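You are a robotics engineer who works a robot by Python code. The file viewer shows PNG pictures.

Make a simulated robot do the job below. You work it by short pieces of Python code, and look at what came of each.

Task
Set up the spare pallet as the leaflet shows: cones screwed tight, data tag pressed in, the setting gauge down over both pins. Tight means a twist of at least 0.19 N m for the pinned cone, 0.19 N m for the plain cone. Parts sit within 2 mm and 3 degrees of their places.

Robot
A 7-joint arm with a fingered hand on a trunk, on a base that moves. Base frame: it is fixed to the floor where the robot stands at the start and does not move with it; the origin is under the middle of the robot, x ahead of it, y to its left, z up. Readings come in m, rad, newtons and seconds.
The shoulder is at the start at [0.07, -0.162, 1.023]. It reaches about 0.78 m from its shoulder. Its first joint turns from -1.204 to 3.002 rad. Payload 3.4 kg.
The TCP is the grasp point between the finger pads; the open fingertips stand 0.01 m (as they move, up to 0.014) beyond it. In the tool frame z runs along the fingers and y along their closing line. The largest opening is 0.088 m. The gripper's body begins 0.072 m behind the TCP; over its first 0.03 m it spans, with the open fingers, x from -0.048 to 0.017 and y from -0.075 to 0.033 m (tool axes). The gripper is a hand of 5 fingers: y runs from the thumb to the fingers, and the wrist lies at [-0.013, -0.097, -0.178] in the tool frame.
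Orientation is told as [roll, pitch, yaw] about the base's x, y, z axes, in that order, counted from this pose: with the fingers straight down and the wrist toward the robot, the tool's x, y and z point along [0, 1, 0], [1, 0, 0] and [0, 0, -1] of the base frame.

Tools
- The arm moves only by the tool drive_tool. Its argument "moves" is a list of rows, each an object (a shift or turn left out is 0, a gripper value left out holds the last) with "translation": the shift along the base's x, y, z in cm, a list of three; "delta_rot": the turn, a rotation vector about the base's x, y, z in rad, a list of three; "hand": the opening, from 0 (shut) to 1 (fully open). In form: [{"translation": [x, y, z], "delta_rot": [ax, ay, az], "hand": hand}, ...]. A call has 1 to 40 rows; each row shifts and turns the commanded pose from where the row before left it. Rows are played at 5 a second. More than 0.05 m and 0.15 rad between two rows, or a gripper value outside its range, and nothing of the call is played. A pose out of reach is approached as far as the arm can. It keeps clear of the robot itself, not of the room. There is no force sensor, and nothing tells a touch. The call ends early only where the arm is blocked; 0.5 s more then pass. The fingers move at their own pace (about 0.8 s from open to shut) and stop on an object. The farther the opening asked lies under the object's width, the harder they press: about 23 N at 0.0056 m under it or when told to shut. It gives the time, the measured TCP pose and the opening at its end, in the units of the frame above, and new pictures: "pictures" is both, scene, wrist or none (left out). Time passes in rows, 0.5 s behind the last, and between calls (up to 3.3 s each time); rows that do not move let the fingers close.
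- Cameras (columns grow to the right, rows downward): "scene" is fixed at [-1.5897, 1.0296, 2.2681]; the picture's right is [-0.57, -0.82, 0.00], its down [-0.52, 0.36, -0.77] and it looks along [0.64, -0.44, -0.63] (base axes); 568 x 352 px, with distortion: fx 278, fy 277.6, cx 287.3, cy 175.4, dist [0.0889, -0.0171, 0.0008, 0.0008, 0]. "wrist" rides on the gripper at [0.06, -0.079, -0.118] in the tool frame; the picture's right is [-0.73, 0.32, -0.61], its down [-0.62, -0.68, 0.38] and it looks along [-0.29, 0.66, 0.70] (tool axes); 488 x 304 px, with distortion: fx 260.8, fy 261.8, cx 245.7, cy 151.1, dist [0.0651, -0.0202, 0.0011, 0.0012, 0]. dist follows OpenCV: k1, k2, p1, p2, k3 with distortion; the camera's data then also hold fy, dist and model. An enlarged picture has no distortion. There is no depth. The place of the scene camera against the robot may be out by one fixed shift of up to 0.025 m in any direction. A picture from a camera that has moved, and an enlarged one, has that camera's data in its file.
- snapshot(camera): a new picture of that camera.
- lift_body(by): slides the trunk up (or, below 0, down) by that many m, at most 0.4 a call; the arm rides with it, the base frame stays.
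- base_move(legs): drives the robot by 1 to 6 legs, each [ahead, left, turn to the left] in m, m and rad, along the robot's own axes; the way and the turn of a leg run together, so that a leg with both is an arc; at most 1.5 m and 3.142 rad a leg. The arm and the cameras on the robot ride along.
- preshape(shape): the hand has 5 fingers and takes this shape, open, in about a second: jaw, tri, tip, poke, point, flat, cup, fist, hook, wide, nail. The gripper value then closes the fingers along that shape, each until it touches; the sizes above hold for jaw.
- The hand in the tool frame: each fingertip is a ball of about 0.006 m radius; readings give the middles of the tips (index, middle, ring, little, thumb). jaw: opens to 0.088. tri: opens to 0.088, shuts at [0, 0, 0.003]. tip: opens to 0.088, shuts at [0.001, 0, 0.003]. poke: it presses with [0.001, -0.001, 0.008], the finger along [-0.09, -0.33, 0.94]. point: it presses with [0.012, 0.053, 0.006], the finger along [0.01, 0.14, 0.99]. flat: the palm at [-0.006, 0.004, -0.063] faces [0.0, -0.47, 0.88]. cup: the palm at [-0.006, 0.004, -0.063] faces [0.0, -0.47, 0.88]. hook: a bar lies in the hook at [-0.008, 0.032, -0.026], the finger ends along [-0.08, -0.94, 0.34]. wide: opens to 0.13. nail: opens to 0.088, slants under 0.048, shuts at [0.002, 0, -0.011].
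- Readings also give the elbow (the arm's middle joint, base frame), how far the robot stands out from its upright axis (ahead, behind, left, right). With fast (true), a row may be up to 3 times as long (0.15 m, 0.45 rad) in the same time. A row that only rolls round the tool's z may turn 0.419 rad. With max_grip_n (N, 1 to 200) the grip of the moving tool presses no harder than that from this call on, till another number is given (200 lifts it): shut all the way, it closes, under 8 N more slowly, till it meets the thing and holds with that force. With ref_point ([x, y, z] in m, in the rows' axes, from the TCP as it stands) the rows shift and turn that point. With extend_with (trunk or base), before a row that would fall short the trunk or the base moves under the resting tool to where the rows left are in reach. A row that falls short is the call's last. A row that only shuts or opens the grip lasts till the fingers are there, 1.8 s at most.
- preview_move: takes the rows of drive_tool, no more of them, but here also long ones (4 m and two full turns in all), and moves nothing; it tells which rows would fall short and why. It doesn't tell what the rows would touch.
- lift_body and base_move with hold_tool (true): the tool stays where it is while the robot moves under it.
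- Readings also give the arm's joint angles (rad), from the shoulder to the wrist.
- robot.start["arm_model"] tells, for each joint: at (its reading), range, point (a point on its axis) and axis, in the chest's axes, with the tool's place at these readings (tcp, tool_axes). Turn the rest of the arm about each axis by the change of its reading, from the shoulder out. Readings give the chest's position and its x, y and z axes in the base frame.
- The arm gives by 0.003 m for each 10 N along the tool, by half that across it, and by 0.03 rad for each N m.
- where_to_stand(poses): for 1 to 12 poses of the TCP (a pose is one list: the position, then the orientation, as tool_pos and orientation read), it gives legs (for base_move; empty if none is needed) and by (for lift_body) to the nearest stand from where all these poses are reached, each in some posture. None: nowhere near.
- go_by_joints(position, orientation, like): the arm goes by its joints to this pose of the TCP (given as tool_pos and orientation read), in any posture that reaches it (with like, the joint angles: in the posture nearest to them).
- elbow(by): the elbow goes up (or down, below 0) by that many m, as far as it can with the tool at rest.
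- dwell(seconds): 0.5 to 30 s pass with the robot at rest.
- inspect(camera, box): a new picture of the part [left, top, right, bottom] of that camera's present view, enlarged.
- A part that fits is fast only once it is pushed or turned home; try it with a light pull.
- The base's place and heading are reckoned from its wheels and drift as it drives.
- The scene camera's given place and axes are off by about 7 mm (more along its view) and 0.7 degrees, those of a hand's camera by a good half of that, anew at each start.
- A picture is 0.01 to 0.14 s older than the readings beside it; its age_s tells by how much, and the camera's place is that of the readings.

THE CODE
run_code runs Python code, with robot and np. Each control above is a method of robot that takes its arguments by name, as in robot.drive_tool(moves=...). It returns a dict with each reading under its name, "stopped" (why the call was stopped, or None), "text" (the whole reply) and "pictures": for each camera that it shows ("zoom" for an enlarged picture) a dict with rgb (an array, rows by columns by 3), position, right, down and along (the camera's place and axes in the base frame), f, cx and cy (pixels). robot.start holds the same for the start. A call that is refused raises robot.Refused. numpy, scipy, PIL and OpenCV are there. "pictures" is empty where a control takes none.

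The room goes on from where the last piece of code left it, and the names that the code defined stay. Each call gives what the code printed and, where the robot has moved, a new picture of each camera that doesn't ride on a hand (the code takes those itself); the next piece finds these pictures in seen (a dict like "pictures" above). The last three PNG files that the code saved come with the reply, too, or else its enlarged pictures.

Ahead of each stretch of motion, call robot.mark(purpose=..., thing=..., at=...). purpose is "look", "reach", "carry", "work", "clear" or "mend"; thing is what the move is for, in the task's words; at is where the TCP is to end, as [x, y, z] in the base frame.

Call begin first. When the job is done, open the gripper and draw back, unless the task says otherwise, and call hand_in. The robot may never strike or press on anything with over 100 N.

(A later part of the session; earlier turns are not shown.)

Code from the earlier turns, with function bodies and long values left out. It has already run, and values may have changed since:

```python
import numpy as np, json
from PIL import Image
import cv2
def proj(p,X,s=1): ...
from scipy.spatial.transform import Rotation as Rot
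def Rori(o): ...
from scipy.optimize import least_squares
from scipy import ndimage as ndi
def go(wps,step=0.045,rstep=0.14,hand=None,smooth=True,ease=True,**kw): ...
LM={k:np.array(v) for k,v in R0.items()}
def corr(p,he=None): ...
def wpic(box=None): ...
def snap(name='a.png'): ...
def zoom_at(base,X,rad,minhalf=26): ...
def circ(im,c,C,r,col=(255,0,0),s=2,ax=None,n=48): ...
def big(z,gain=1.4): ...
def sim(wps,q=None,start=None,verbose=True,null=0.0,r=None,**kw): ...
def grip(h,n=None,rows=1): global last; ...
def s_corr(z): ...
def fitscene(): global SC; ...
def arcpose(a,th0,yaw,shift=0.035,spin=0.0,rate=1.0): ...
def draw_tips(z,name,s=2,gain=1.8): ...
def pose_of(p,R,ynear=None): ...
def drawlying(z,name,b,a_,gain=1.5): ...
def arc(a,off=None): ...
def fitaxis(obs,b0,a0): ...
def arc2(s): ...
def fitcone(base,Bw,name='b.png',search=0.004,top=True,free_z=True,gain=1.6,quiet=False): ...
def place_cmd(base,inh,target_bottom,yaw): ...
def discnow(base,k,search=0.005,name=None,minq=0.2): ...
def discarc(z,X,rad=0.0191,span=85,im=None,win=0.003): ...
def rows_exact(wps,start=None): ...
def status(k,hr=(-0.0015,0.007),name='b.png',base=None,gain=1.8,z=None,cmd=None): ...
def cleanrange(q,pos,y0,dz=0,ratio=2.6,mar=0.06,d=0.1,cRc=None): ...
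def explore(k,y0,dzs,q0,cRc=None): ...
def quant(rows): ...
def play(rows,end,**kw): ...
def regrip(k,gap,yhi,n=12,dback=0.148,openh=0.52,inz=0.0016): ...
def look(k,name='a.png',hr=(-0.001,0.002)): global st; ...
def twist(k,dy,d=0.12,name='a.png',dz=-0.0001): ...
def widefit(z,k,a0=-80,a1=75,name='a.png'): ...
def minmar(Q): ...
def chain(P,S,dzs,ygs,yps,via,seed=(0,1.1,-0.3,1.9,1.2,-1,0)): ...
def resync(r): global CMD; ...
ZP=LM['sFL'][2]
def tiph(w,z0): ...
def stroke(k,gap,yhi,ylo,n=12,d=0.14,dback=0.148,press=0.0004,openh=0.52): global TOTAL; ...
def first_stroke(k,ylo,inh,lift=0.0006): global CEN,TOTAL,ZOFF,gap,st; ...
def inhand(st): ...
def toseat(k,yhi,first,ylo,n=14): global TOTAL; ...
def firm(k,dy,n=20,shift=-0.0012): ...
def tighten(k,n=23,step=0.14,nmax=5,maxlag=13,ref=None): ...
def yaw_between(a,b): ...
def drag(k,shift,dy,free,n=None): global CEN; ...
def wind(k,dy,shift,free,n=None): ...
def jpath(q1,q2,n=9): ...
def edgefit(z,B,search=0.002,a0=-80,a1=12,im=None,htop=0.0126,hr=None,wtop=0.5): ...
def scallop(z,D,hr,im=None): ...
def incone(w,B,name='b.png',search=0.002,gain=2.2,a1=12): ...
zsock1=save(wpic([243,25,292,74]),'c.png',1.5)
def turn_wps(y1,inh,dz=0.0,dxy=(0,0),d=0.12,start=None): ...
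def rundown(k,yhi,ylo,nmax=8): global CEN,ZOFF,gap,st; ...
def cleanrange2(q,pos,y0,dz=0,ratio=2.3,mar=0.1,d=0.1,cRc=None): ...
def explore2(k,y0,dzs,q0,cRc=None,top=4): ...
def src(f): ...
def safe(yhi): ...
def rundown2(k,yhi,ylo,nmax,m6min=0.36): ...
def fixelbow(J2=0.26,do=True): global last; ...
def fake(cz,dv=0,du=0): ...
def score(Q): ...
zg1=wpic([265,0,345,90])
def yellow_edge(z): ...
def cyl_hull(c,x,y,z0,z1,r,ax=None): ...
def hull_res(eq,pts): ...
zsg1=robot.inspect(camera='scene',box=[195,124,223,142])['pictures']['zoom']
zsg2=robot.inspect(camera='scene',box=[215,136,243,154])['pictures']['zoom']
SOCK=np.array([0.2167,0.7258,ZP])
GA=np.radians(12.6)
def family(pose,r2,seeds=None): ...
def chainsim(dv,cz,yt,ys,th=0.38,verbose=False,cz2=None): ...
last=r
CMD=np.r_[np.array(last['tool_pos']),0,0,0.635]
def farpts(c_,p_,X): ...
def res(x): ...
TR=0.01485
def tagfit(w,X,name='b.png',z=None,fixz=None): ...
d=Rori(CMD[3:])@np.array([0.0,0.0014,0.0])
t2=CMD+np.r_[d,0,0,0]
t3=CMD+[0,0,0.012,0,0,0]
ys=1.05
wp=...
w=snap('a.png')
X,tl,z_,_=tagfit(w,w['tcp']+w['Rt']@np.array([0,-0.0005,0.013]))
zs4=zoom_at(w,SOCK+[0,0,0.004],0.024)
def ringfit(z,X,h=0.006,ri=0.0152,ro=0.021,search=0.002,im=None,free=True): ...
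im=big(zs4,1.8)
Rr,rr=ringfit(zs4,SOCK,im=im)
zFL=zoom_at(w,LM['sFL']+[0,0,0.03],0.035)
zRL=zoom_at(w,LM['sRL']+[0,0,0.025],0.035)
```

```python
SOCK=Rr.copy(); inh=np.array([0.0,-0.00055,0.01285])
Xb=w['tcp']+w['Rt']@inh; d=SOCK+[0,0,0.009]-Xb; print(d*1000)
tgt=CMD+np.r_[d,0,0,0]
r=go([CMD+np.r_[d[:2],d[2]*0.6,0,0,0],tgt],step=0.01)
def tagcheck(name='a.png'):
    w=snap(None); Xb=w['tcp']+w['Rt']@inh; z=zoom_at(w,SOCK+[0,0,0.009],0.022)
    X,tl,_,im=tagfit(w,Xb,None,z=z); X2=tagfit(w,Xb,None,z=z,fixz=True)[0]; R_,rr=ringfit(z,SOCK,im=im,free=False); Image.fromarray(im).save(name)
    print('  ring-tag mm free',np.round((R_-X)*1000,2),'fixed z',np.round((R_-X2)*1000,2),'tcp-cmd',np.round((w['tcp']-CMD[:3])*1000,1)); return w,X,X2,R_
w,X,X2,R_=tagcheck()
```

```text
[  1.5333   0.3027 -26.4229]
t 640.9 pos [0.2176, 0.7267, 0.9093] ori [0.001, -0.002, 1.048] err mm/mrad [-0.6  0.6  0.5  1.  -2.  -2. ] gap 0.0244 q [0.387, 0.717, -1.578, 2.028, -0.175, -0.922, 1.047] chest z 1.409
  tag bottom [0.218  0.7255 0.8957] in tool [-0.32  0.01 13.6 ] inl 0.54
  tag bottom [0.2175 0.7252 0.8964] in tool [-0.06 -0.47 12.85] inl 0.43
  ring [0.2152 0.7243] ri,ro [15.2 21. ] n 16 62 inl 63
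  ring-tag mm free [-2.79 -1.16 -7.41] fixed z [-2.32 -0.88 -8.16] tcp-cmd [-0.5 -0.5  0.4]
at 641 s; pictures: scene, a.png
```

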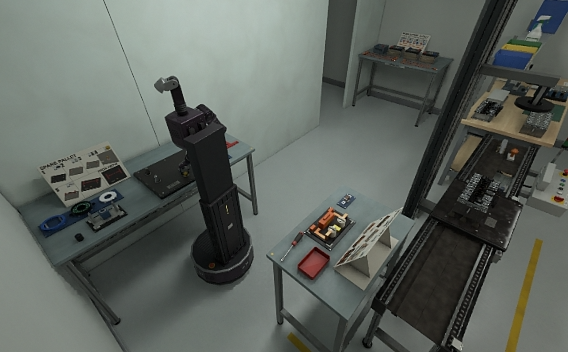

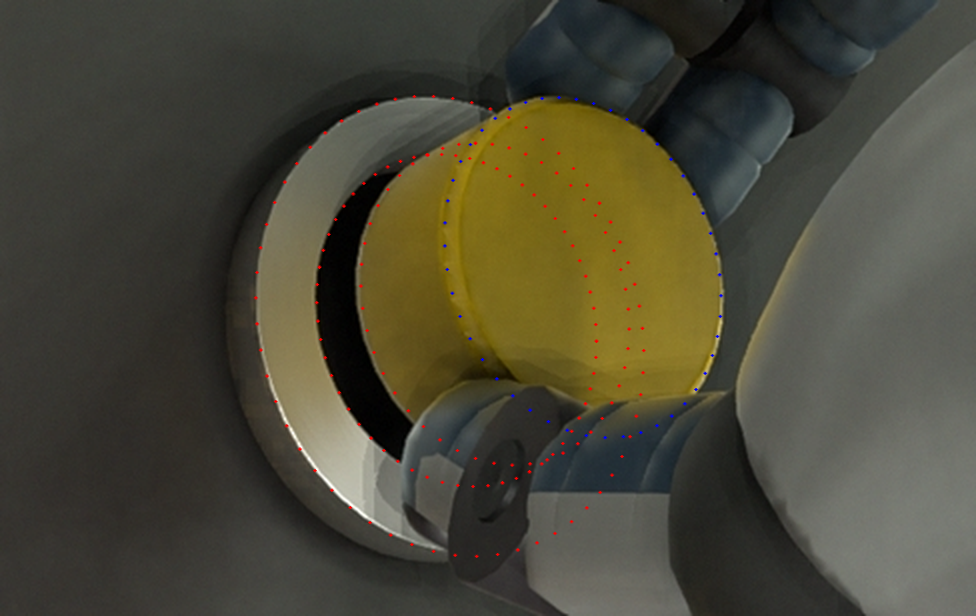

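```python
for i in range(2):
    z=zoom_at(w,SOCK+[0,0,0.009],0.020)
    for h in (0.005,0.006,0.007):
        R2,rr=ringfit(z,SOCK,h=h,free=True)
    print(z['tcp'])
```

```text
ring [0.2157 0.7247] ri,ro [15.27 21.01] n 13 61 inl 74
  ring [0.2151 0.7244] ri,ro [15.15 20.85] n 13 61 inl 74
  ring [0.2144 0.7241] ri,ro [15.03 20.69] n 13 61 inl 74
[0.2177 0.7256 0.9093]
  ring [0.2157 0.7247] ri,ro [15.27 21.01] n 10 61 inl 71
  ring [0.2151 0.7244] ri,ro [15.16 20.85] n 10 61 inl 71
  ring [0.2144 0.7241] ri,ro [15.04 20.69] n 10 61 inl 71
[0.2177 0.7256 0.9093]
at 641 s; pictures: 720_zoom.png, 721_zoom.png
```

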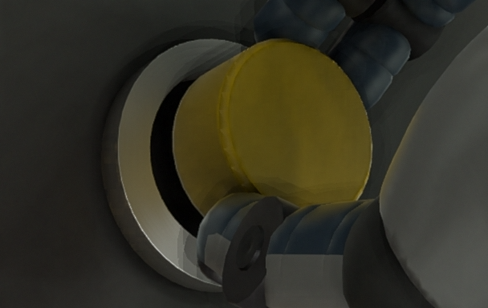

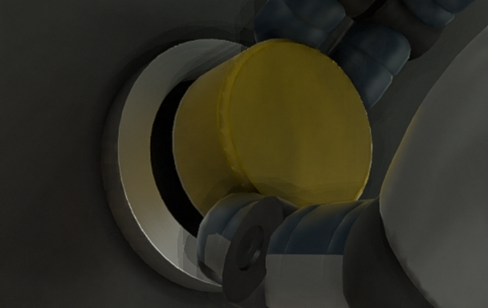

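```python
def tagcheck(name='a.png'):
    w=snap(None); Xb=w['tcp']+w['Rt']@inh; z=zoom_at(w,SOCK+[0,0,0.009],0.021)
    X,tl,_,im=tagfit(w,Xb,None,z=z); X2=tagfit(w,Xb,None,z=z,fixz=True)[0]
    R_,rr=ringfit(z,SOCK,free=True); h=0.006+(rr[1]-0.02099)/0.00016*0.001
    R_,rr=ringfit(z,SOCK,h=h,im=im,free=True); Image.fromarray(im).save(name); R_=R_+[0,0,h]
    print('  ringtop-tag mm free',np.round((R_-X)*1000,2),'fixed z',np.round((R_-X2)*1000,2),'h',round(h*1000,2),'tcp-cmd',np.round((w['tcp']-CMD[:3])*1000,1)); return w,X,X2,R_
t2=CMD+np.r_[-0.002,-0.00055,-0.0015,0,0,0]
r=play(rows_exact([t2]),t2)
w,X,X2,R_=tagcheck()
```

```text
t 641.5 pos [0.2156, 0.7254, 0.9078] ori [0.001, -0.003, 1.048] err mm/mrad [-0.6 -0.2  0.5  1.  -3.  -2. ] gap 0.0244 q [0.379, 0.717, -1.578, 2.025, -0.185, -0.92, 1.051] chest z 1.409
  tag bottom [0.2165 0.725  0.8943] in tool [-0.09 -0.38 13.17] inl 0.49
  tag bottom [0.2163 0.7248 0.8946] in tool [ 0.04 -0.59 12.85] inl 0.49
  ring [0.2159 0.7247] ri,ro [15.16 20.87] n 3 47 inl 49
  ring [0.2164 0.7249] ri,ro [15.25 21.  ] n 3 48 inl 49
  ringtop-tag mm free [-0.07 -0.1  -0.71] fixed z [ 0.15  0.02 -1.03] h 5.28 tcp-cmd [ 0.4 -0.3  0.1]
at 641 s; pictures: scene, a.png
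```

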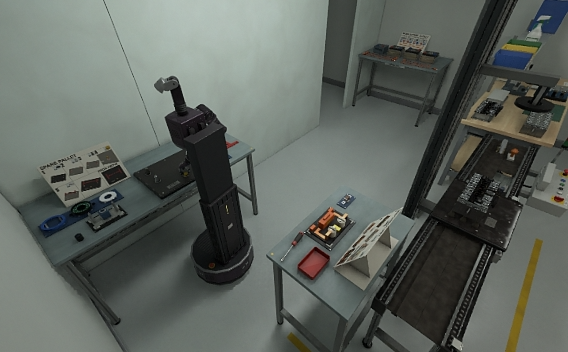

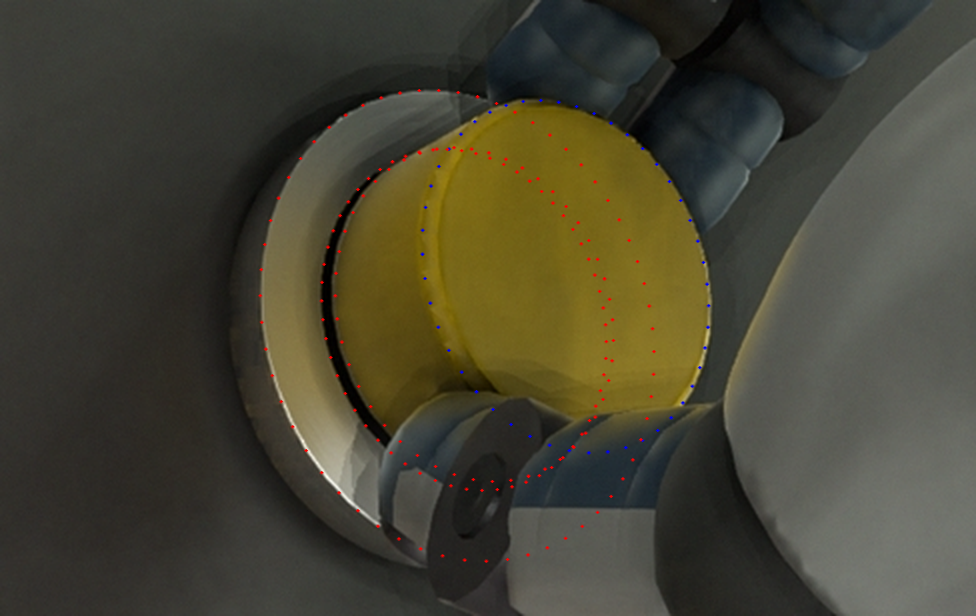

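```python
wp=[CMD-[0,0,d_,0,0,0] for d_ in (0.001,0.002,0.003,0.004,0.0048)]
r=play(rows_exact(wp),wp[-1])
w,X,X2,R_=tagcheck(); print(last['fingertips'])
```

```text
t 642.8 pos [0.2168, 0.724, 0.9055] ori [0.001, -0.003, 1.048] err mm/mrad [ 0.6 -1.6  3.   1.  -3.  -2. ] gap 0.0243 q [0.374, 0.716, -1.576, 2.007, -0.19, -0.904, 1.054] chest z 1.4079
  tag bottom [0.2185 0.7249 0.8895] in tool [-1.11  1.67 15.32] inl 0.37
  tag bottom [0.2162 0.7239 0.892 ] in tool [ 0.31 -0.38 12.85] inl 0.31
  ring [0.2168 0.7244] ri,ro [17.48 21.09] n 2 38 inl 41
  ring [0.2164 0.7242] ri,ro [17.36 21.01] n 5 38 inl 41
  ringtop-tag mm free [-2.07 -0.72  5.39] fixed z [0.19 0.35 2.93] h 6.61 tcp-cmd [ 0.4 -1.6  2.3]
[[0.0062, 0.0167, 0.0044], [-0.0084, 0.0172, 0.0023], [-0.0213, -0.0041, -0.0545], [-0.0311, -0.0054, -0.059], [0.0004, -0.0194, 0.0029]]
at 643 s; pictures: scene, a.png
```

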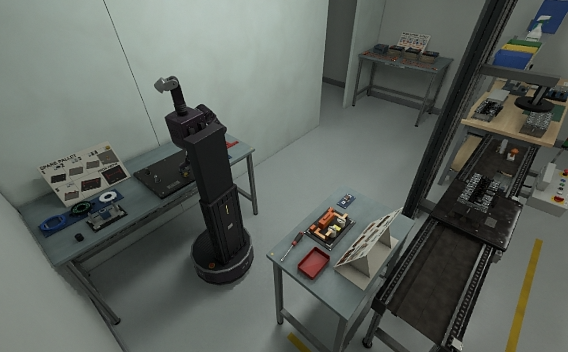

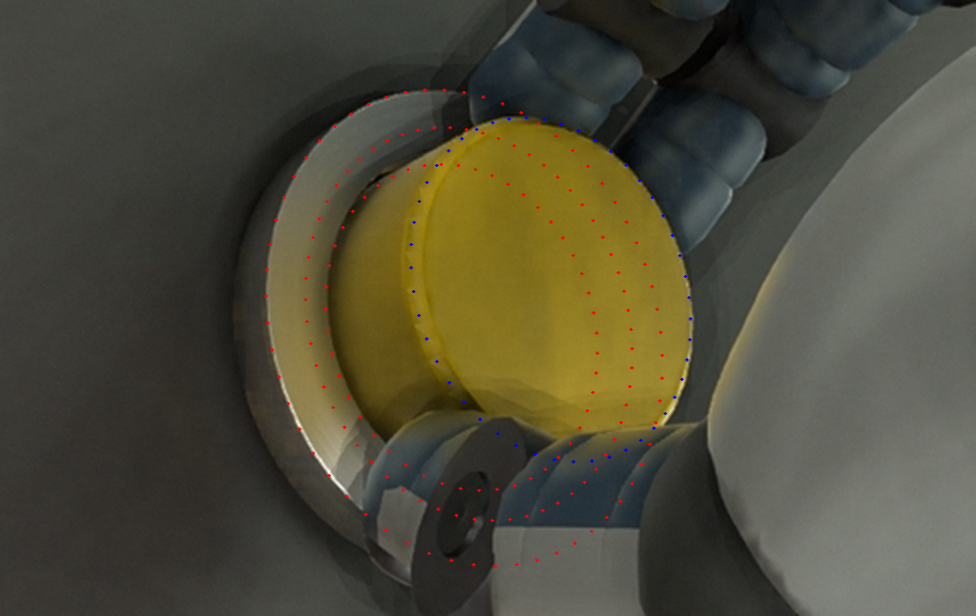

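```python
robot.mark(purpose='work',thing='data tag',at=[float(SOCK[0]),float(SOCK[1]),0.912])
up=CMD+[0,0,0.0015,0,0,0]
r=play(rows_exact([up])+[{'hand':0.46}],up)
def tagtop(name='a.png'):
    w=snap(None); z=zoom_at(w,SOCK+[0,0,0.009],0.022); im=big(z,1.6)
    R_,rr=ringfit(z,SOCK,free=True); h=0.006+(rr[1]-0.02099)/0.00016*0.001
    R_,rr=ringfit(z,SOCK,h=h,im=im,free=True); c_=corr(z); p_=yellow_edge(z); X0=R_+[0,0,h-0.006]
    uv0=proj(c_,X0); uv1=proj(c_,X0+[0,0,0.01]); d=(uv1-uv0)/np.linalg.norm(uv1-uv0); e=p_-proj(c_,X0+[0,0,0.016]); p_=p_[(e@d)/np.linalg.norm(e,axis=1)>-0.1]
    dist=np.linalg.norm(X0-c_['position']); side=np.cross([0,0,1],X0-c_['position']); side/=np.linalg.norm(side)
    f=lambda x:np.r_[hull_res(cyl_hull(c_,X0[0]+side[0]*x[1],X0[1]+side[1]*x[1],X0[2],X0[2]+x[0],TR)[0],p_)*dist/c_['f']*1000,x[1]*1000]
    best=min((least_squares(f,[h0,0],loss='cauchy',f_scale=0.12,x_scale=0.001) for h0 in (0.014,0.016,0.018,0.02)),key=lambda s:s.cost)
    circ(im,c_,X0+side*best.x[1]+[0,0,best.x[0]-0.0006],TR,(0,0,255)); Image.fromarray(im).save(name)
    print('  tag top over plate %.2f mm, side %.2f, inl %d of %d, h %.2f'%(best.x[0]*1000,best.x[1]*1000,(np.abs(best.fun)<0.15).sum(),len(best.fun),h*1000),'tcp-cmd',np.round((w['tcp']-CMD[:3])*1000,1)); return w,best.x[0],X0
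w,ht,X0=tagtop()
```

```text
t 644.4 pos [0.2159, 0.7246, 0.9058] ori [0.001, -0.002, 1.048] err mm/mrad [-0.3 -1.   1.8  1.  -2.  -2. ] gap 0.0401 q [0.375, 0.714, -1.576, 2.011, -0.188, -0.909, 1.052] chest z 1.4079
  ring [0.216  0.7244] ri,ro [15.2  21.05] n 0 46 inl 47
  ring [0.2158 0.7243] ri,ro [15.2  20.99] n 0 47 inl 48
  tag top over plate 15.71 mm, side -0.24, inl 88 of 114, h 6.36 tcp-cmd [ 0.  -1.4  1.6]
at 644 s; pictures: scene, a.png
```

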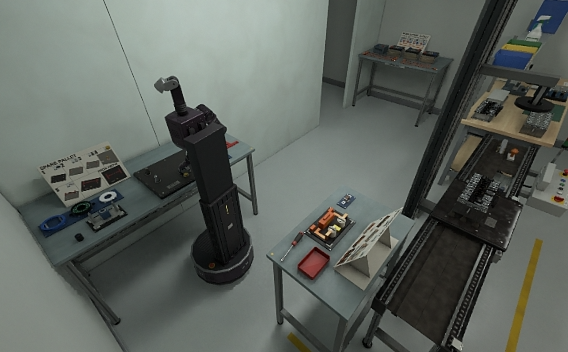

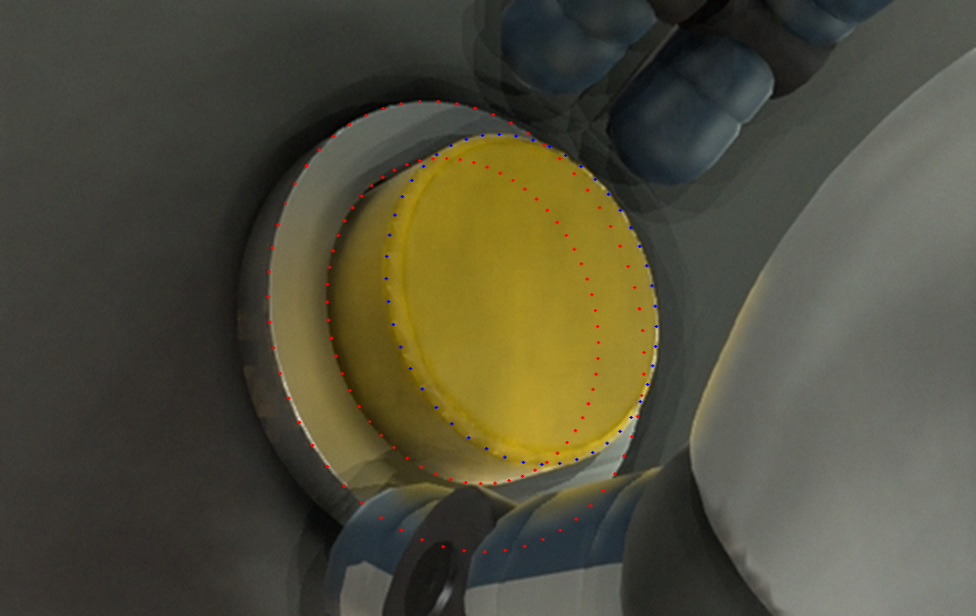

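```python
up=CMD+[0,0,0.0145,0,0,0]
r=play(rows_exact([CMD+[0,0,0.008,0,0,0],up])+[{'hand':0.0}],up,max_grip_n=200)
print(last['fingertips']); w=snap(None); print(tiph(w,ZP), w['tcp'])
tipc=np.mean([last['fingertips'][i] for i in (0,1,4)],0); Tw=w['tcp']+w['Rt']@tipc; print('tips centre - socket',(Tw-X0)*1000)
gap0=Tw[2]-0.006-(ZP+ht); print('gap',gap0*1000)
```

```text
t 647.2 pos [0.2162, 0.7237, 0.9194] ori [0.001, -0.002, 1.048] err mm/mrad [-0.  -1.9  0.9  1.  -2.  -2. ] gap 0.0 q [0.386, 0.731, -1.573, 2.068, -0.164, -0.948, 1.035] chest z 1.4079
[[0.007, 0.0027, 0.0032], [-0.0064, 0.0022, 0.0036], [-0.0212, -0.0066, -0.0473], [-0.0299, -0.007, -0.0522], [0.0001, -0.0048, 0.0028]]
[27.6 27.2 28. ] [0.2165 0.7238 0.9191]
tips centre - socket [ 0.5641 -0.3519 27.2372]
gap 5.890916383677336
at 647 s; pictures: scene
```

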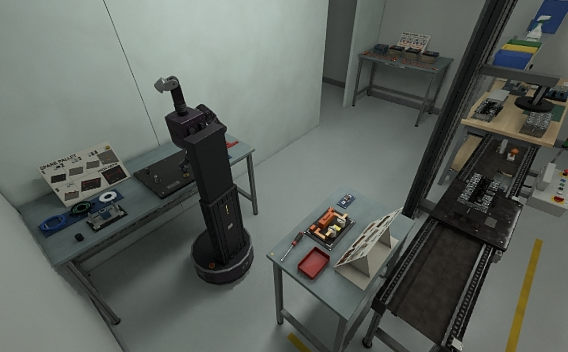

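```python
top=CMD.copy()
wp=[CMD+np.r_[-0.0004,0.0003,-d_,0,0,0] for d_ in (0.004,0.007,0.009,0.011,0.013,0.015)]
r=play(rows_exact(wp),wp[-1]); print(last['fingertips'])
w,ht2,X0=tagtop(); print(tiph(w,ZP))
```

```text
t 648.7 pos [0.2175, 0.7283, 0.9134] ori [0.003, -0.013, 1.049] err mm/mrad [  1.7   2.4   9.9   3.  -13.   -1. ] gap 0.0 q [0.375, 0.717, -1.566, 2.032, -0.18, -0.918, 1.04] chest z 1.4097
[[0.006, -0.0019, 0.0021], [-0.0079, -0.0005, 0.0013], [-0.021, -0.0038, -0.0554], [-0.0301, -0.0048, -0.0587], [-0.0001, 0.0004, 0.0001]]
  ring [0.2165 0.7249] ri,ro [15.2  21.03] n 0 82 inl 84
  ring [0.2163 0.7249] ri,ro [15.2  20.99] n 0 82 inl 84
  tag top over plate 15.35 mm, side -0.00, inl 37 of 82, h 6.25 tcp-cmd [1.6 1.7 9.2]
[22.4 23.1 24.4]
at 649 s; pictures: scene, a.png
```

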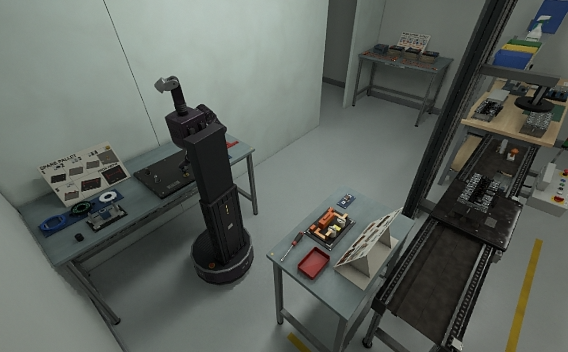

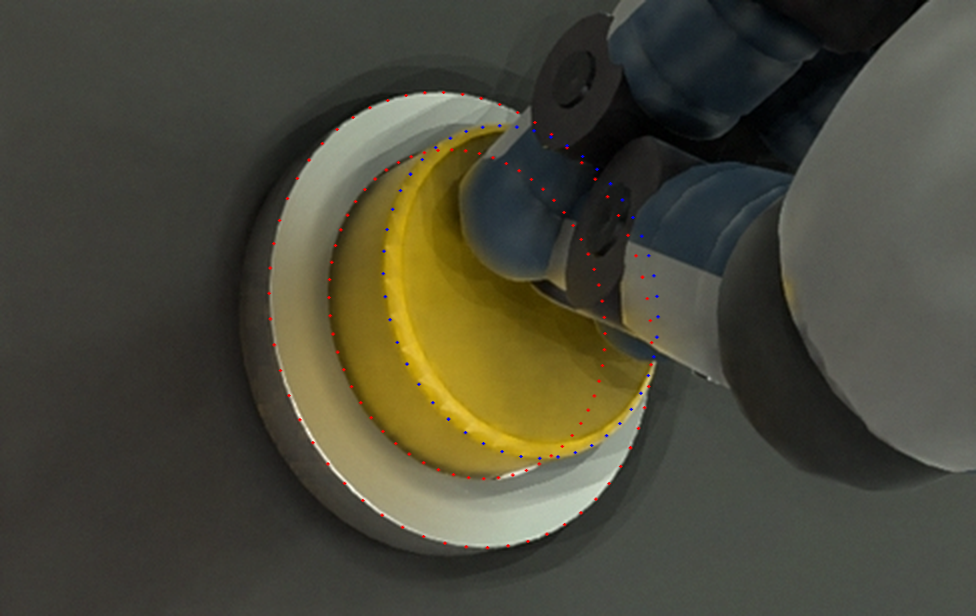

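```python
zpress=zoom_at(w,SOCK+[0,0,0.009],0.022)
wp=[CMD-[0,0,d_,0,0,0] for d_ in (0.0015,0.003)]
r=play(rows_exact(wp),wp[-1]); print(last['fingertips'])
w,ht2,X0=tagtop('b.png')
wp=[CMD+[0,0,0.008,0,0,0],np.r_[top[:2],top[2]-0.002,top[3:]],top]
rows=rows_exact(wp); rows[-1]['hand']=0.46
r=play(rows+[{'hand':0.46}],top)
w,ht3,X0=tagtop('a.png')
```

```text
t 649.3 pos [0.2175, 0.7287, 0.9133] ori [0.002, -0.016, 1.051] err mm/mrad [  1.7   2.8  12.8   2.  -16.    1. ] gap 0.0 q [0.374, 0.714, -1.564, 2.03, -0.183, -0.92, 1.04] chest z 1.4112
[[0.006, -0.0019, 0.0021], [-0.0079, -0.0005, 0.0013], [-0.021, -0.0038, -0.0554], [-0.0301, -0.0048, -0.0587], [-0.0001, 0.0004, 0.0001]]
  ring [0.2161 0.7245] ri,ro [15.2  20.94] n 0 84 inl 86
  ring [0.2163 0.7246] ri,ro [15.2  20.99] n 0 84 inl 86
  tag top over plate 15.40 mm, side -0.01, inl 37 of 84, h 5.70 tcp-cmd [ 1.7  1.8 11.5]
t 650.6 pos [0.2169, 0.724, 0.9181] ori [0.001, -0.002, 1.049] err mm/mrad [ 0.7 -1.6 -0.4  1.  -2.  -1. ] gap 0.0361 q [0.396, 0.73, -1.587, 2.065, -0.168, -0.948, 1.047] chest z 1.4114
  ring [0.216  0.7241] ri,ro [14.7  20.96] n 2 68 inl 69
  ring [0.2161 0.7242] ri,ro [14.72 20.99] n 2 68 inl 69
  tag top over plate 15.64 mm, side 0.01, inl 98 of 115, h 5.83 tcp-cmd [ 0.3 -1.5  0. ]
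at 651 s; pictures: scene, b.png, a.png
```

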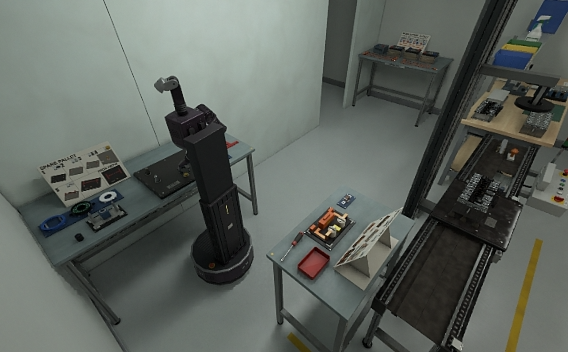

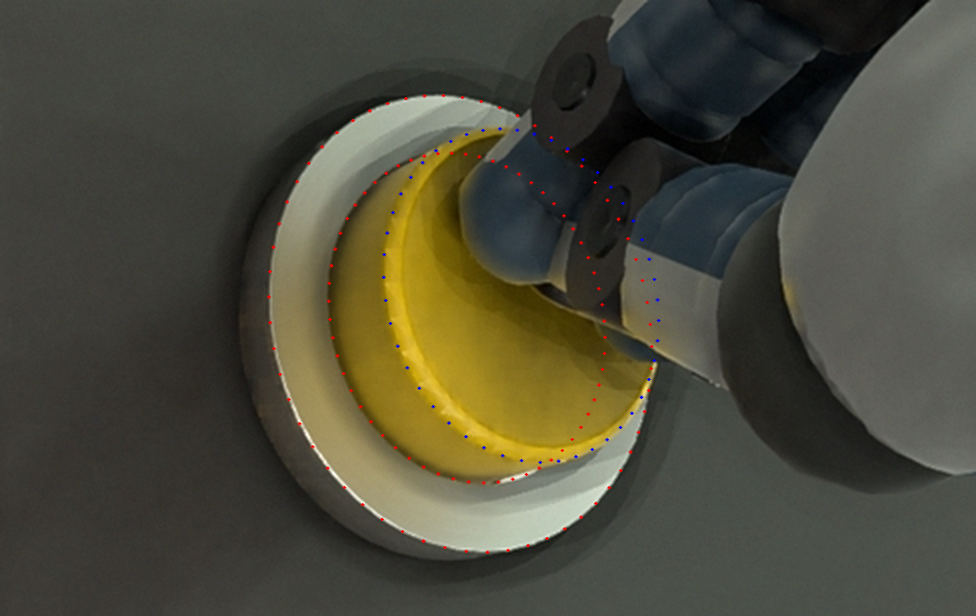

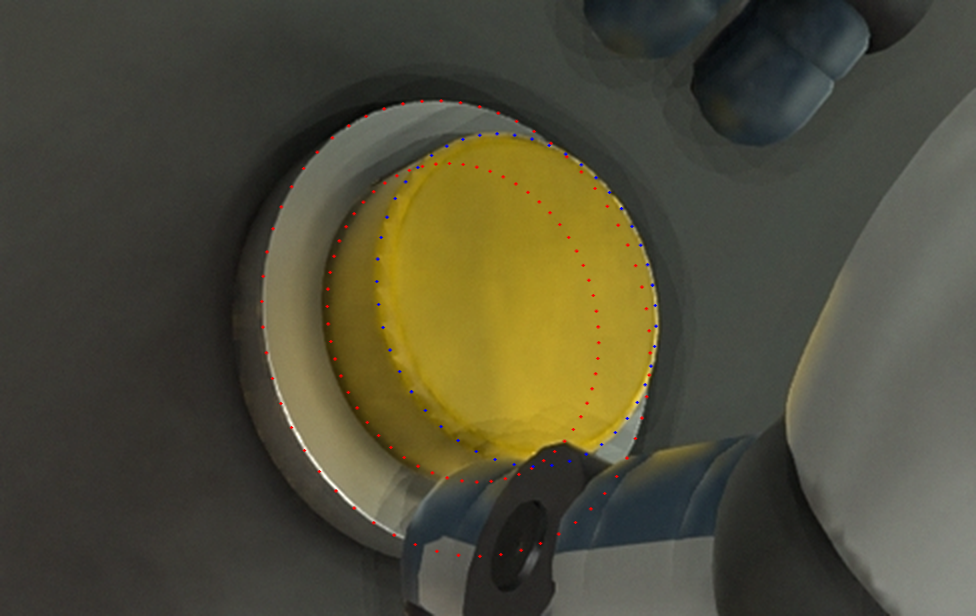

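```python
g=CMD.copy(); g[:2]+= (X0-(w['tcp']+w['Rt']@np.array([0,-0.0005,0])))[:2]; g[2]=CMD[2]-(w['tcp'][2]-(ZP+0.0156)); print(g-CMD)
r=play(rows_exact([(CMD+g)/2,g])+[{'hand':0.0},{'hand':0.0}],g,max_grip_n=3)
w,h_a,X0=tagtop('b.png'); za=w['tcp'][2]; print(tiph(w,ZP))
wp=[CMD+[0,0,d_,0,0,0] for d_ in (0.0015,0.003)]
r=play(rows_exact(wp),wp[-1])
w,h_b,X0=tagtop('a.png'); print(tiph(w,ZP),'hand rose',(w['tcp'][2]-za)*1000,'tag rose',(h_b-h_a)*1000)
```

```text
[-0.0001  0.0006 -0.0147  0.      0.      0.    ]
t 653.3 pos [0.2155, 0.7255, 0.905] ori [0.001, -0.004, 1.049] err mm/mrad [-0.6 -0.7  1.2  1.  -4.  -1. ] gap 0.0221 q [0.377, 0.716, -1.583, 2.009, -0.192, -0.908, 1.058] chest z 1.4114
  ring [0.2157 0.7247] ri,ro [16.79 20.98] n 3 42 inl 46
  ring [0.2158 0.7247] ri,ro [16.79 20.99] n 3 42 inl 46
  tag top over plate 15.77 mm, side 0.08, inl 76 of 115, h 5.95 tcp-cmd [-0.2 -1.6  1.4]
[13.2 13.  13.9]
t 654.0 pos [0.2164, 0.7244, 0.9066] ori [0.001, -0.002, 1.049] err mm/mrad [ 0.3 -1.8 -0.2  1.  -2.  -1. ] gap 0.0218 q [0.379, 0.716, -1.581, 2.012, -0.187, -0.909, 1.056] chest z 1.4114
  ring [0.2165 0.725 ] ri,ro [16.86 21.04] n 6 46 inl 50
  ring [0.2163 0.7249] ri,ro [16.84 20.98] n 5 46 inl 49
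  tag top over plate 15.69 mm, side 0.17, inl 71 of 114, h 6.31 tcp-cmd [ 0.8 -1.6 -0.9]
[13.8 13.6 14.6] hand rose 0.6754235720123347 tag rose -0.07775825066742154
at 654 s; pictures: scene, b.png, a.png
```

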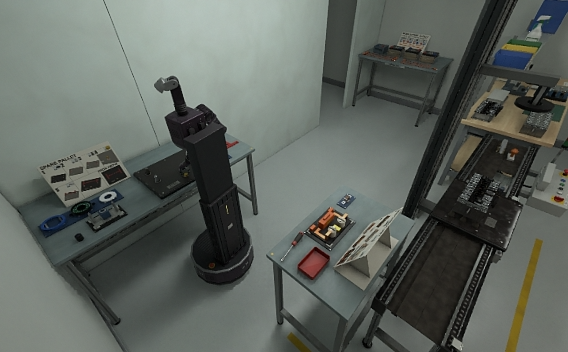

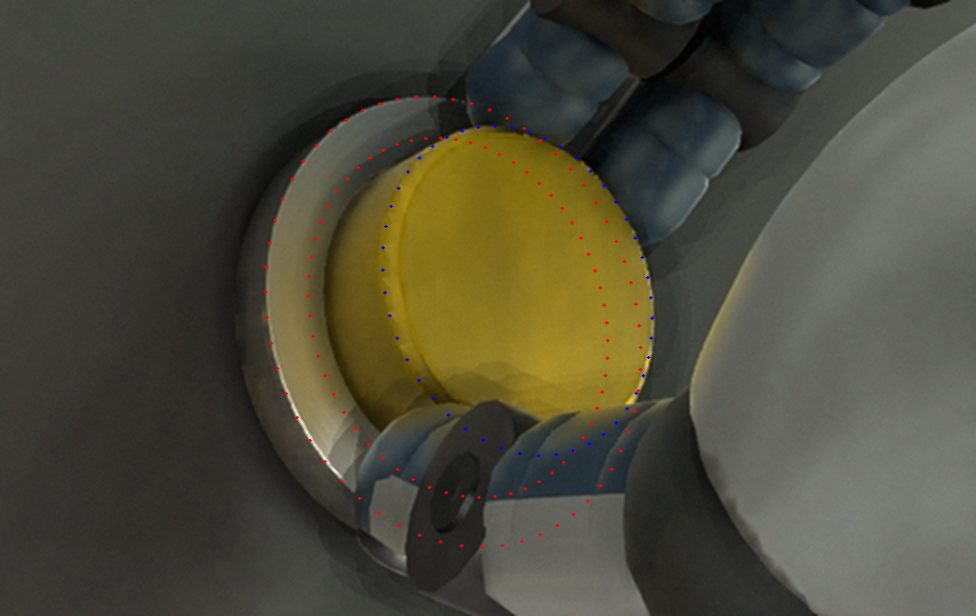

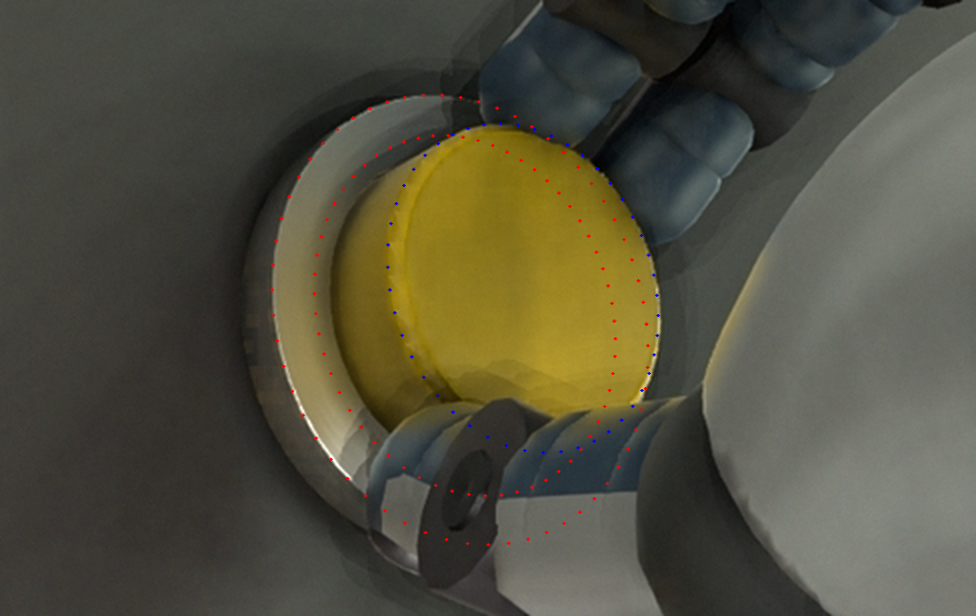

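```python
wp=[CMD+[0,0,d_,0,0,0] for d_ in (0.0012,0.0025)]
r=play(rows_exact(wp),wp[-1])
w,h_c,X0=tagtop('a.png'); print(tiph(w,ZP),'hand rose',(w['tcp'][2]-za)*1000,'tag rose',(h_c-h_a)*1000, last['fingertips'])
```

```text
t 654.5 pos [0.2158, 0.7257, 0.9069] ori [0.001, -0.002, 1.049] err mm/mrad [-0.3 -0.5 -2.4  1.  -2.  -1. ] gap 0.0215 q [0.38, 0.716, -1.581, 2.018, -0.185, -0.915, 1.054] chest z 1.4114
  ring [0.2156 0.7246] ri,ro [16.92 21.06] n 5 51 inl 55
  ring [0.2153 0.7245] ri,ro [16.9  21.01] n 7 51 inl 56
  tag top over plate 15.64 mm, side 0.19, inl 61 of 115, h 6.46 tcp-cmd [-0.3 -1.7 -2.2]
[15.  15.1 15.8] hand rose 1.8756621748849955 tag rose -0.12718070001263918 [[0.0073, 0.0175, 0.0039], [-0.0062, 0.0176, 0.0038], [-0.0213, -0.0057, -0.0499], [-0.03, -0.0077, -0.055], [-0.0002, -0.0194, 0.003]]
at 655 s; pictures: scene, a.png
```

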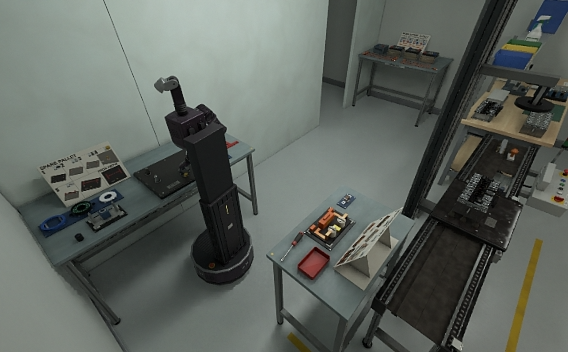

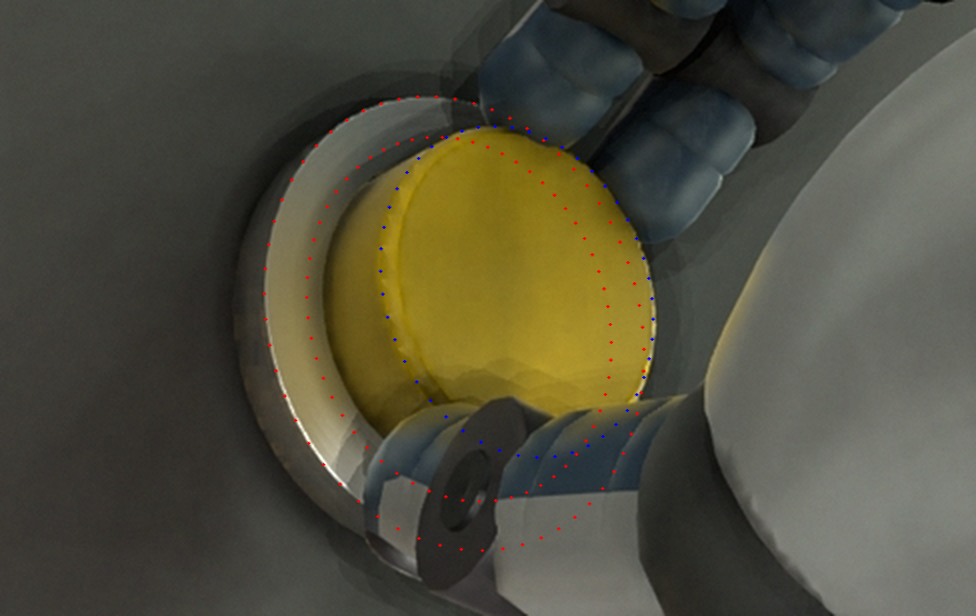

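```python
names=['x','y','ang','zt','t','A','B','wc','wl','hb','hl','hw','h0','h1','pa','sx','sy']
x0=np.array([0.596,0.286,GA,0.871,0.008,0.173,0.0825,0.015,0.015,0.0675,0.05,0.008,0.028,0.045,0.034,0,0])
def GP(p,a,b,h): 
    ca,sa=np.cos(p['ang']),np.sin(p['ang']); return np.array([p['x']+a*ca-b*sa,p['y']+a*sa+b*ca,p['zt']+h])
def obs(p):
    A,B,wc,wl,t=p['A'],p['B'],p['wc'],p['wl'],p['t']; e=0.0008; hl,hw,h0,h1=p['hl']-e,p['hw']-e,p['h0']+e,p['h1']-e
    return [('s1',(255,401),(A+wc,B,0)),('s1',(713,183),(A+wc,-B,0)),('s1',(771,219),(A-wc,-B,0)),('s1',(315,433),(A-wc,B,0)),('s1',(318,453),(A-wc,B,-t)),('s1',(512,344),(A-wc,wl,0)),('s1',(586,304),(A-wc,-wl,0)),('s1',(324,394),(A,p['hb'],0)),
     ('s1',(789,461),(p['pa'],0,0)),('s1',(960,561),(-p['pa'],0,0)),('s1',(719,327),(hl,hw,h1)),('s1',(755,312),(hl,-hw,h1)),('s1',(944,458),(-hl,hw,h1)),('s1',(984,441),(-hl,-hw,h1)),('s1',(950,499),(-hl,hw,h0)),('s1',(991,481),(-hl,-hw,h0)),
     ('s2',(350,459),(-A+wc,B,0)),('s2',(813,210),(-A+wc,-B,0)),('s2',(880,249),(-A-wc,-B,0)),('s2',(418,495),(-A-wc,B,0)),('s2',(421,517),(-A-wc,B,-t)),('s2',(543,351),(-A+wc,wl,0)),('s2',(622,311),(-A+wc,-wl,0)),('s2',(807,248),(-A,-p['hb'],0)),
     ('w',(441,306),(p['pa'],0,0)),('w',(489,576),(-p['pa'],0,0)),('w',(591,522),(-hl,hw,h0)),('w',(650,491),(-hl,hw,h1)),('w',(685,513),(-hl,-hw,h1)),('w',(631,555),(-hl,-hw,h0)),('w',(512,172),(hl,hw,h0)),('w',(556,124),(hl,hw,h1)),('w',(594,148),(hl,-hw,h1)),('w',(420,20),(A-wc,-wl,0)),('w',(567,82),(A+wc,-B,0))]
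cams={'s1':s_corr(zsg1),'s2':s_corr(zsg2),'w':corr(zg1)}
def res(x):
    p=dict(zip(names,x)); o=[]
    for cn,uv,g_ in obs(p):
        X=GP(p,*g_)+(np.array([p['sx'],p['sy'],0]) if cn!='w' else 0); o+=list((proj(cams[cn],X,2)-uv)/2)
    return np.r_[o,(p['sx']+0.0015)/0.003,(p['sy']+0.002)/0.003]
s_=least_squares(res,x0,loss='cauchy',f_scale=1.0,x_scale=0.001); GM=dict(zip(names,s_.x)); print({k_:round(v*1000,1) for k_,v in GM.items()},np.degrees(GM['ang'])); print(np.round(s_.fun[:-2].reshape(-1,2)*2,0).tolist())
```

```text
{'x': np.float64(606.4), 'y': np.float64(284.4), 'ang': np.float64(218.0), 'zt': np.float64(865.5), 't': np.float64(7.1), 'A': np.float64(174.0), 'B': np.float64(82.1), 'wc': np.float64(15.1), 'wl': np.float64(13.8), 'hb': np.float64(68.1), 'hl': np.float64(54.2), 'hw': np.float64(7.1), 'h0': np.float64(29.1), 'h1': np.float64(43.8), 'pa': np.float64(40.6), 'sx': np.float64(-1.1), 'sy': np.float64(-3.5)} 12.48806416535955
[[-0.0, -5.0], [-1.0, 1.0], [1.0, -1.0], [-1.0, -1.0], [1.0, 0.0], [-4.0, -3.0], [-1.0, 1.0], [1.0, 2.0], [-0.0, 2.0], [1.0, 2.0], [-0.0, 1.0], [-1.0, -1.0], [3.0, 1.0], [-1.0, 0.0], [5.0, -0.0], [-1.0, 0.0], [-1.0, -6.0], [-2.0, 0.0], [0.0, -0.0], [-0.0, -0.0], [1.0, -1.0], [2.0, -1.0], [1.0, -2.0], [1.0, 1.0], [-0.0, 1.0], [-1.0, 0.0], [-1.0, 7.0], [-6.0, -2.0], [-0.0, 2.0], [-1.0, -1.0], [1.0, -7.0], [3.0, -3.0], [2.0, 3.0], [2.0, -1.0], [4.0, 1.0]]
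at 655 s; pictures: none, as the robot has not moved
```

```python
th=0.36; GC=np.array([0.602,0.286]); yg=GA-np.pi/2
wp=[np.r_[CMD[0]+0.004,CMD[1]-0.003,0.935,0,0,CMD[5]],np.r_[0.30,0.655,0.965,0.06,0,0.72],np.r_[0.39,0.54,0.978,0.2,0,0.05],np.r_[GC,0.985,th,0,yg]]
Q=sim(wp); print(np.round(Q[::3],2))
r2=fake(1.376); Q2=sim([np.r_[GC,0.905,th,0,yg]],q=Q[-1],start=wp[-1]-[0,0,0.035,0,0,0],r=r2)
```

```text
rows 22 end [ 0.58  1.02 -0.93  1.01  0.47 -0.97  2.16] margin [1.43 1.11 0.98 0.32 2.39 0.43 0.75] maxstep [0.07 0.1  0.07 0.18 0.06 0.05 0.11] min|J6| 0.85 err 0.0 elbow [0.2778 0.3347 1.2695]
[[ 0.38  0.71 -1.58  2.02 -0.18 -0.92  1.05]
 [ 0.44  0.92 -1.49  2.19 -0.06 -0.95  1.14]
 [ 0.38  1.11 -1.33  2.16 -0.03 -0.87  1.44]
 [ 0.31  1.23 -1.22  2.11 -0.03 -0.85  1.77]
 [ 0.28  1.29 -1.13  1.99  0.03 -0.85  2.03]
 [ 0.3   1.3  -1.06  1.81  0.15 -0.87  2.2 ]
 [ 0.37  1.23 -1.    1.55  0.32 -0.92  2.25]
 [ 0.54  1.07 -0.94  1.12  0.46 -0.97  2.19]]
rows 1 end [ 0.59  0.89 -0.95  0.76  0.43 -0.82  2.15] margin [1.73 1.29 1.61 0.72 2.39 0.45 0.84] maxstep [0.01 0.14 0.02 0.25 0.04 0.14 0.02] min|J6| 0.82 err 0.0 elbow [0.2869 0.3669 1.2083]
at 655 s; pictures: none, as the robot has not moved
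```

```python
robot.mark(purpose='clear',thing='data tag',at=[float(x) for x in wp[0][:3]])
grip(0.5,200)
robot.mark(purpose='reach',thing='setting gauge',at=[float(GC[0]),float(GC[1]),0.906])
r=go(wp)
r=robot.lift_body(by=-0.03); last=r; CMD[2]-=0.03; print(r['tool_pos'],r['orientation'],r['chest position'],r['joint angles'],CMD)
w=snap('a.png'); wG=w
```

```text
t 655.9 gap 0.044 pos [0.216, 0.7256, 0.9079] [0.001, -0.002, 1.049] tips [[0.0072, 0.0279, 0.003], [-0.0067, 0.0283, 0.0039], [0.0008, -0.0291, 0.0032]] None
t 661.4 pos [0.6008, 0.2843, 0.9839] ori [0.355, 0.0, -1.347] err mm/mrad [-1.2 -1.7 -1.1 -5.   0.   3.9] gap 0.0439 q [0.562, 1.031, -0.908, 1.025, 0.466, -0.976, 2.154] chest z 1.4097
[0.5993, 0.2834, 0.9542] [0.355, 0.0, -1.348] [-0.0382, 0.6544, 1.3803] [0.578, 1.038, -0.941, 1.025, 0.478, -0.97, 2.166] [ 0.602   0.286   0.955   0.36    0.     -1.3509]
at 662 s; pictures: scene, a.png
```

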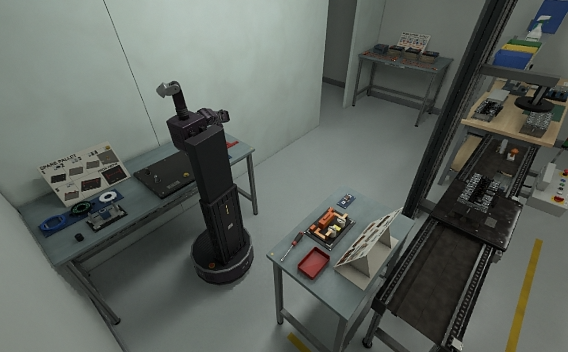

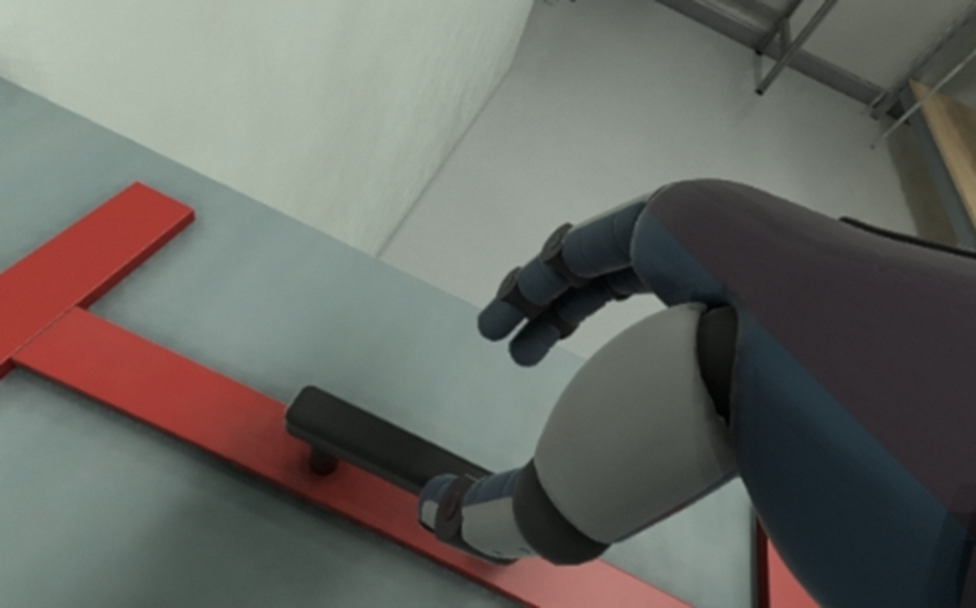

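```python
GBOX=[[0,85,110,195],[0,150,130,250],[110,180,270,280],[190,230,400,304],[350,235,450,304]]
def gzooms(boxes=GBOX): return [wpic(b) for b in boxes]
def pjn(c_,Pw):
    d=np.atleast_2d(Pw)-c_['position']; a=d@c_['along']; return np.c_[c_['cx']+c_['f']*(d@c_['right'])/a,c_['cy']+c_['f']*(d@c_['down'])/a],a
def outline(m):
    A,B,wc,wl=m['A'],m['B'],m['wc'],m['wl']
    h=[(A-wc,wl),(A-wc,B),(A+wc,B),(A+wc,-B),(A-wc,-B),(A-wc,-wl)]
    P_=np.array(h+[(-a,-b) for a,b in h]); return P_   # clockwise seen from above
def gR(pose): return Rot.from_euler('xyz',pose[3:]).as_matrix()
def gedges(z,pose,m,sr=0.004,step=0.006):
    c_=corr(z); a=cv2.GaussianBlur(z['rgb'].astype(np.float32),(0,0),0.7); red=a[...,0]-0.5*(a[...,1]+a[...,2]); redn=red/(a.sum(2)+15); R=gR(pose); O=outline(m); out=[]
    cam=R.T@(c_['position']-pose[:3])
    for i in range(12):
        p0,p1=O[i],O[(i+1)%12]; L=np.linalg.norm(p1-p0); e=(p1-p0)/L; n=np.array([-e[1],e[0]])
        for s in np.arange(0.005,L-0.004,step):
            p=p0+e*s; vis=(cam[:2]-p)@n>0; kinds=[('top',0.0)] if not vis else [('bot',-m['t']),('crease',0.0)]
            for kind,h in kinds:
                X=pose[:3]+R@np.r_[p,h]; uv,dep=pjn(c_,[X,X+R@np.r_[e*0.001,0],X+R@np.r_[n*0.001,0]])
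                if dep[0]<0.03: continue
                t=uv[1]-uv[0]; t/=np.linalg.norm(t); nn=np.array([-t[1],t[0]]); nn*=np.sign(nn@(uv[2]-uv[0])); sp=sr/dep[0]*c_['f']
                if kind=='crease': sp=min(sp,0.6*abs((pjn(c_,pose[:3]+R@np.r_[p,-m['t']])[0][0]-uv[0])@nn))
                if sp<2.5: continue
                ss=np.linspace(-sp,sp,41); q_=uv[0]+ss[:,None]*nn
                if q_.min()<1 or q_[:,0].max()>a.shape[1]-2 or q_[:,1].max()>a.shape[0]-2: continue
                rn=ndi.map_coordinates(redn,[q_[:,1],q_[:,0]],order=1); pr=ndi.map_coordinates(red,[q_[:,1],q_[:,0]],order=1)
                if kind=='crease':
                    if rn.min()<0.15 or pr[:5].mean()-pr[-5:].mean()<12: continue
                elif not(rn[:4].min()>0.15 and rn[-4:].max()<0.08): continue
                if kind=='bot':
                    j0=np.where(rn>0.13)[0].max(); pr=np.minimum(pr,pr[max(0,j0-max(2,int(2.0/(ss[1]-ss[0]))))])
                dd=-np.gradient(pr); j=dd.argmax(); ww=np.clip(dd-dd[j]*0.4,0,None); ww[np.abs(ss-ss[j])>2.5]=0
                if ww.sum()<=0: continue
                out.append((c_,uv[0]+nn*(ww*ss).sum()/ww.sum(),nn,i,s/L,kind,dep[0]))
    return out
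def gres(E,pose,m):
    R=gR(pose); O=outline(m); o=np.zeros(len(E))
    for j,(c_,uv,nn,i,f_,kind,dep) in enumerate(E):
        p=O[i]+(O[(i+1)%12]-O[i])*f_; X=pose[:3]+R@np.r_[p,-m['t'] if kind=='bot' else 0]
        o[j]=(pjn(c_,X)[0][0]-uv)@nn*dep/c_['f']*1000
    return o
def gfit(zs,pose,m,free=(0,1,5),mfree=(),srs=(0.006,0.002),prior=None):
    pose=np.array(pose,float); m=dict(m); free=list(free)
    for sr in srs:
        E=sum([gedges(z,pose,m,sr) for z in zs],[]); pose0=pose.copy()
        def f(x):
            p=pose.copy(); p[free]=x[:len(free)]; mm=dict(m); mm.update(zip(mfree,x[len(free):]))
            return np.r_[gres(E,p,mm),[] if prior is None else prior(p,mm)]
        s=least_squares(f,np.r_[pose[free],[m[k_] for k_ in mfree]],loss='cauchy',f_scale=sr*100,x_scale=0.001)
        pose[free]=s.x[:len(free)]; m.update(zip(mfree,s.x[len(free):]))
    r_=s.fun[:len(E)]; cov=np.linalg.pinv(s.jac.T@s.jac)*0.15**2
    print('  gauge',np.round(pose[:3],4),'rpy deg',np.round(np.degrees(pose[3:]),2),{k_:float(round(m[k_]*1000,2)) for k_ in mfree},'n',len(E),'med',np.median(np.abs(r_)).round(3),'sd',np.round(np.sqrt(np.diag(cov))*1000,2))
    return pose,m,E,r_
def gdraw(z,pose,m,E=None,gain=1.5):
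    im=big(z,gain); c_=corr(z); R=gR(pose); O=outline(m)
    def line(a,b,col):
        P_=pose[:3]+(np.linspace(a,b,max(3,int(np.linalg.norm(np.array(a)-b)/0.003))))@R.T; uv,dep=pjn(c_,P_)
        for p,d_ in zip((uv+0.5)*2-0.5,dep):
            if d_>0.03 and np.abs(p).max()<3000: cv2.circle(im,(int(p[0]*16),int(p[1]*16)),16,col,-1,cv2.LINE_AA,4)
    for i in range(12):
        line(np.r_[O[i],0],np.r_[O[(i+1)%12],0],(255,255,0)); line(np.r_[O[i],-m['t']],np.r_[O[(i+1)%12],-m['t']],(0,255,255))
    for sb in(-1,1):
        for h in (m['h0'],m['h1']): line([-m['hl'],sb*m['hw'],h],[m['hl'],sb*m['hw'],h],(0,255,0)); line([sb*m['hl'],-m['hw'],h],[sb*m['hl'],m['hw'],h],(0,255,0))
        circ(im,c_,pose[:3]+R@np.array([sb*m['A'],sb*m['hb'],0]),0.004,(0,255,0),ax=R,n=16)
    return im
def mosaic(ims,name,wd=732):
    ims=[cv2.resize(i,(wd,int(wd*i.shape[0]/i.shape[1])),interpolation=cv2.INTER_AREA) for i in ims]; Hh=max(i.shape[0] for i in ims); ims=[np.pad(i,((0,Hh-i.shape[0]),(0,0),(0,0))) for i in ims]
    if len(ims)%2: ims.append(ims[0]*0)
    Image.fromarray(np.vstack([np.hstack(ims[i:i+2]) for i in range(0,len(ims),2)])).save(name)
zG=gzooms(); m0={k_:GM[k_] for k_ in ['t','A','B','wc','wl','hb','hl','hw','h0','h1']}
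p0=np.array([0.604,0.285,0.867,0,0,GA])
gp,gm,E,r_=gfit(zG,p0,m0,srs=(0.012,0.005,0.002))
gp,gm,E,r_=gfit(zG,gp,gm,free=(0,1,2,5),mfree=('t','B','wc','wl'),srs=(0.003,0.0015))
mosaic([gdraw(z_,gp,gm) for z_ in zG],'a.png')
```

```text
gauge [0.6017 0.2875 0.867 ] rpy deg [ 0.    0.   12.91] {} n 155 med 0.102 sd [0.04 0.04 0.46]
  gauge [0.6016 0.2873 0.8667] rpy deg [ 0.    0.   12.98] {'t': 7.37, 'B': 82.46, 'wc': 14.88, 'wl': 13.87} n 139 med 0.045 sd [0.03 0.04 0.05 0.42 0.08 0.11 0.04 0.03]
at 662 s; pictures: a.png
```

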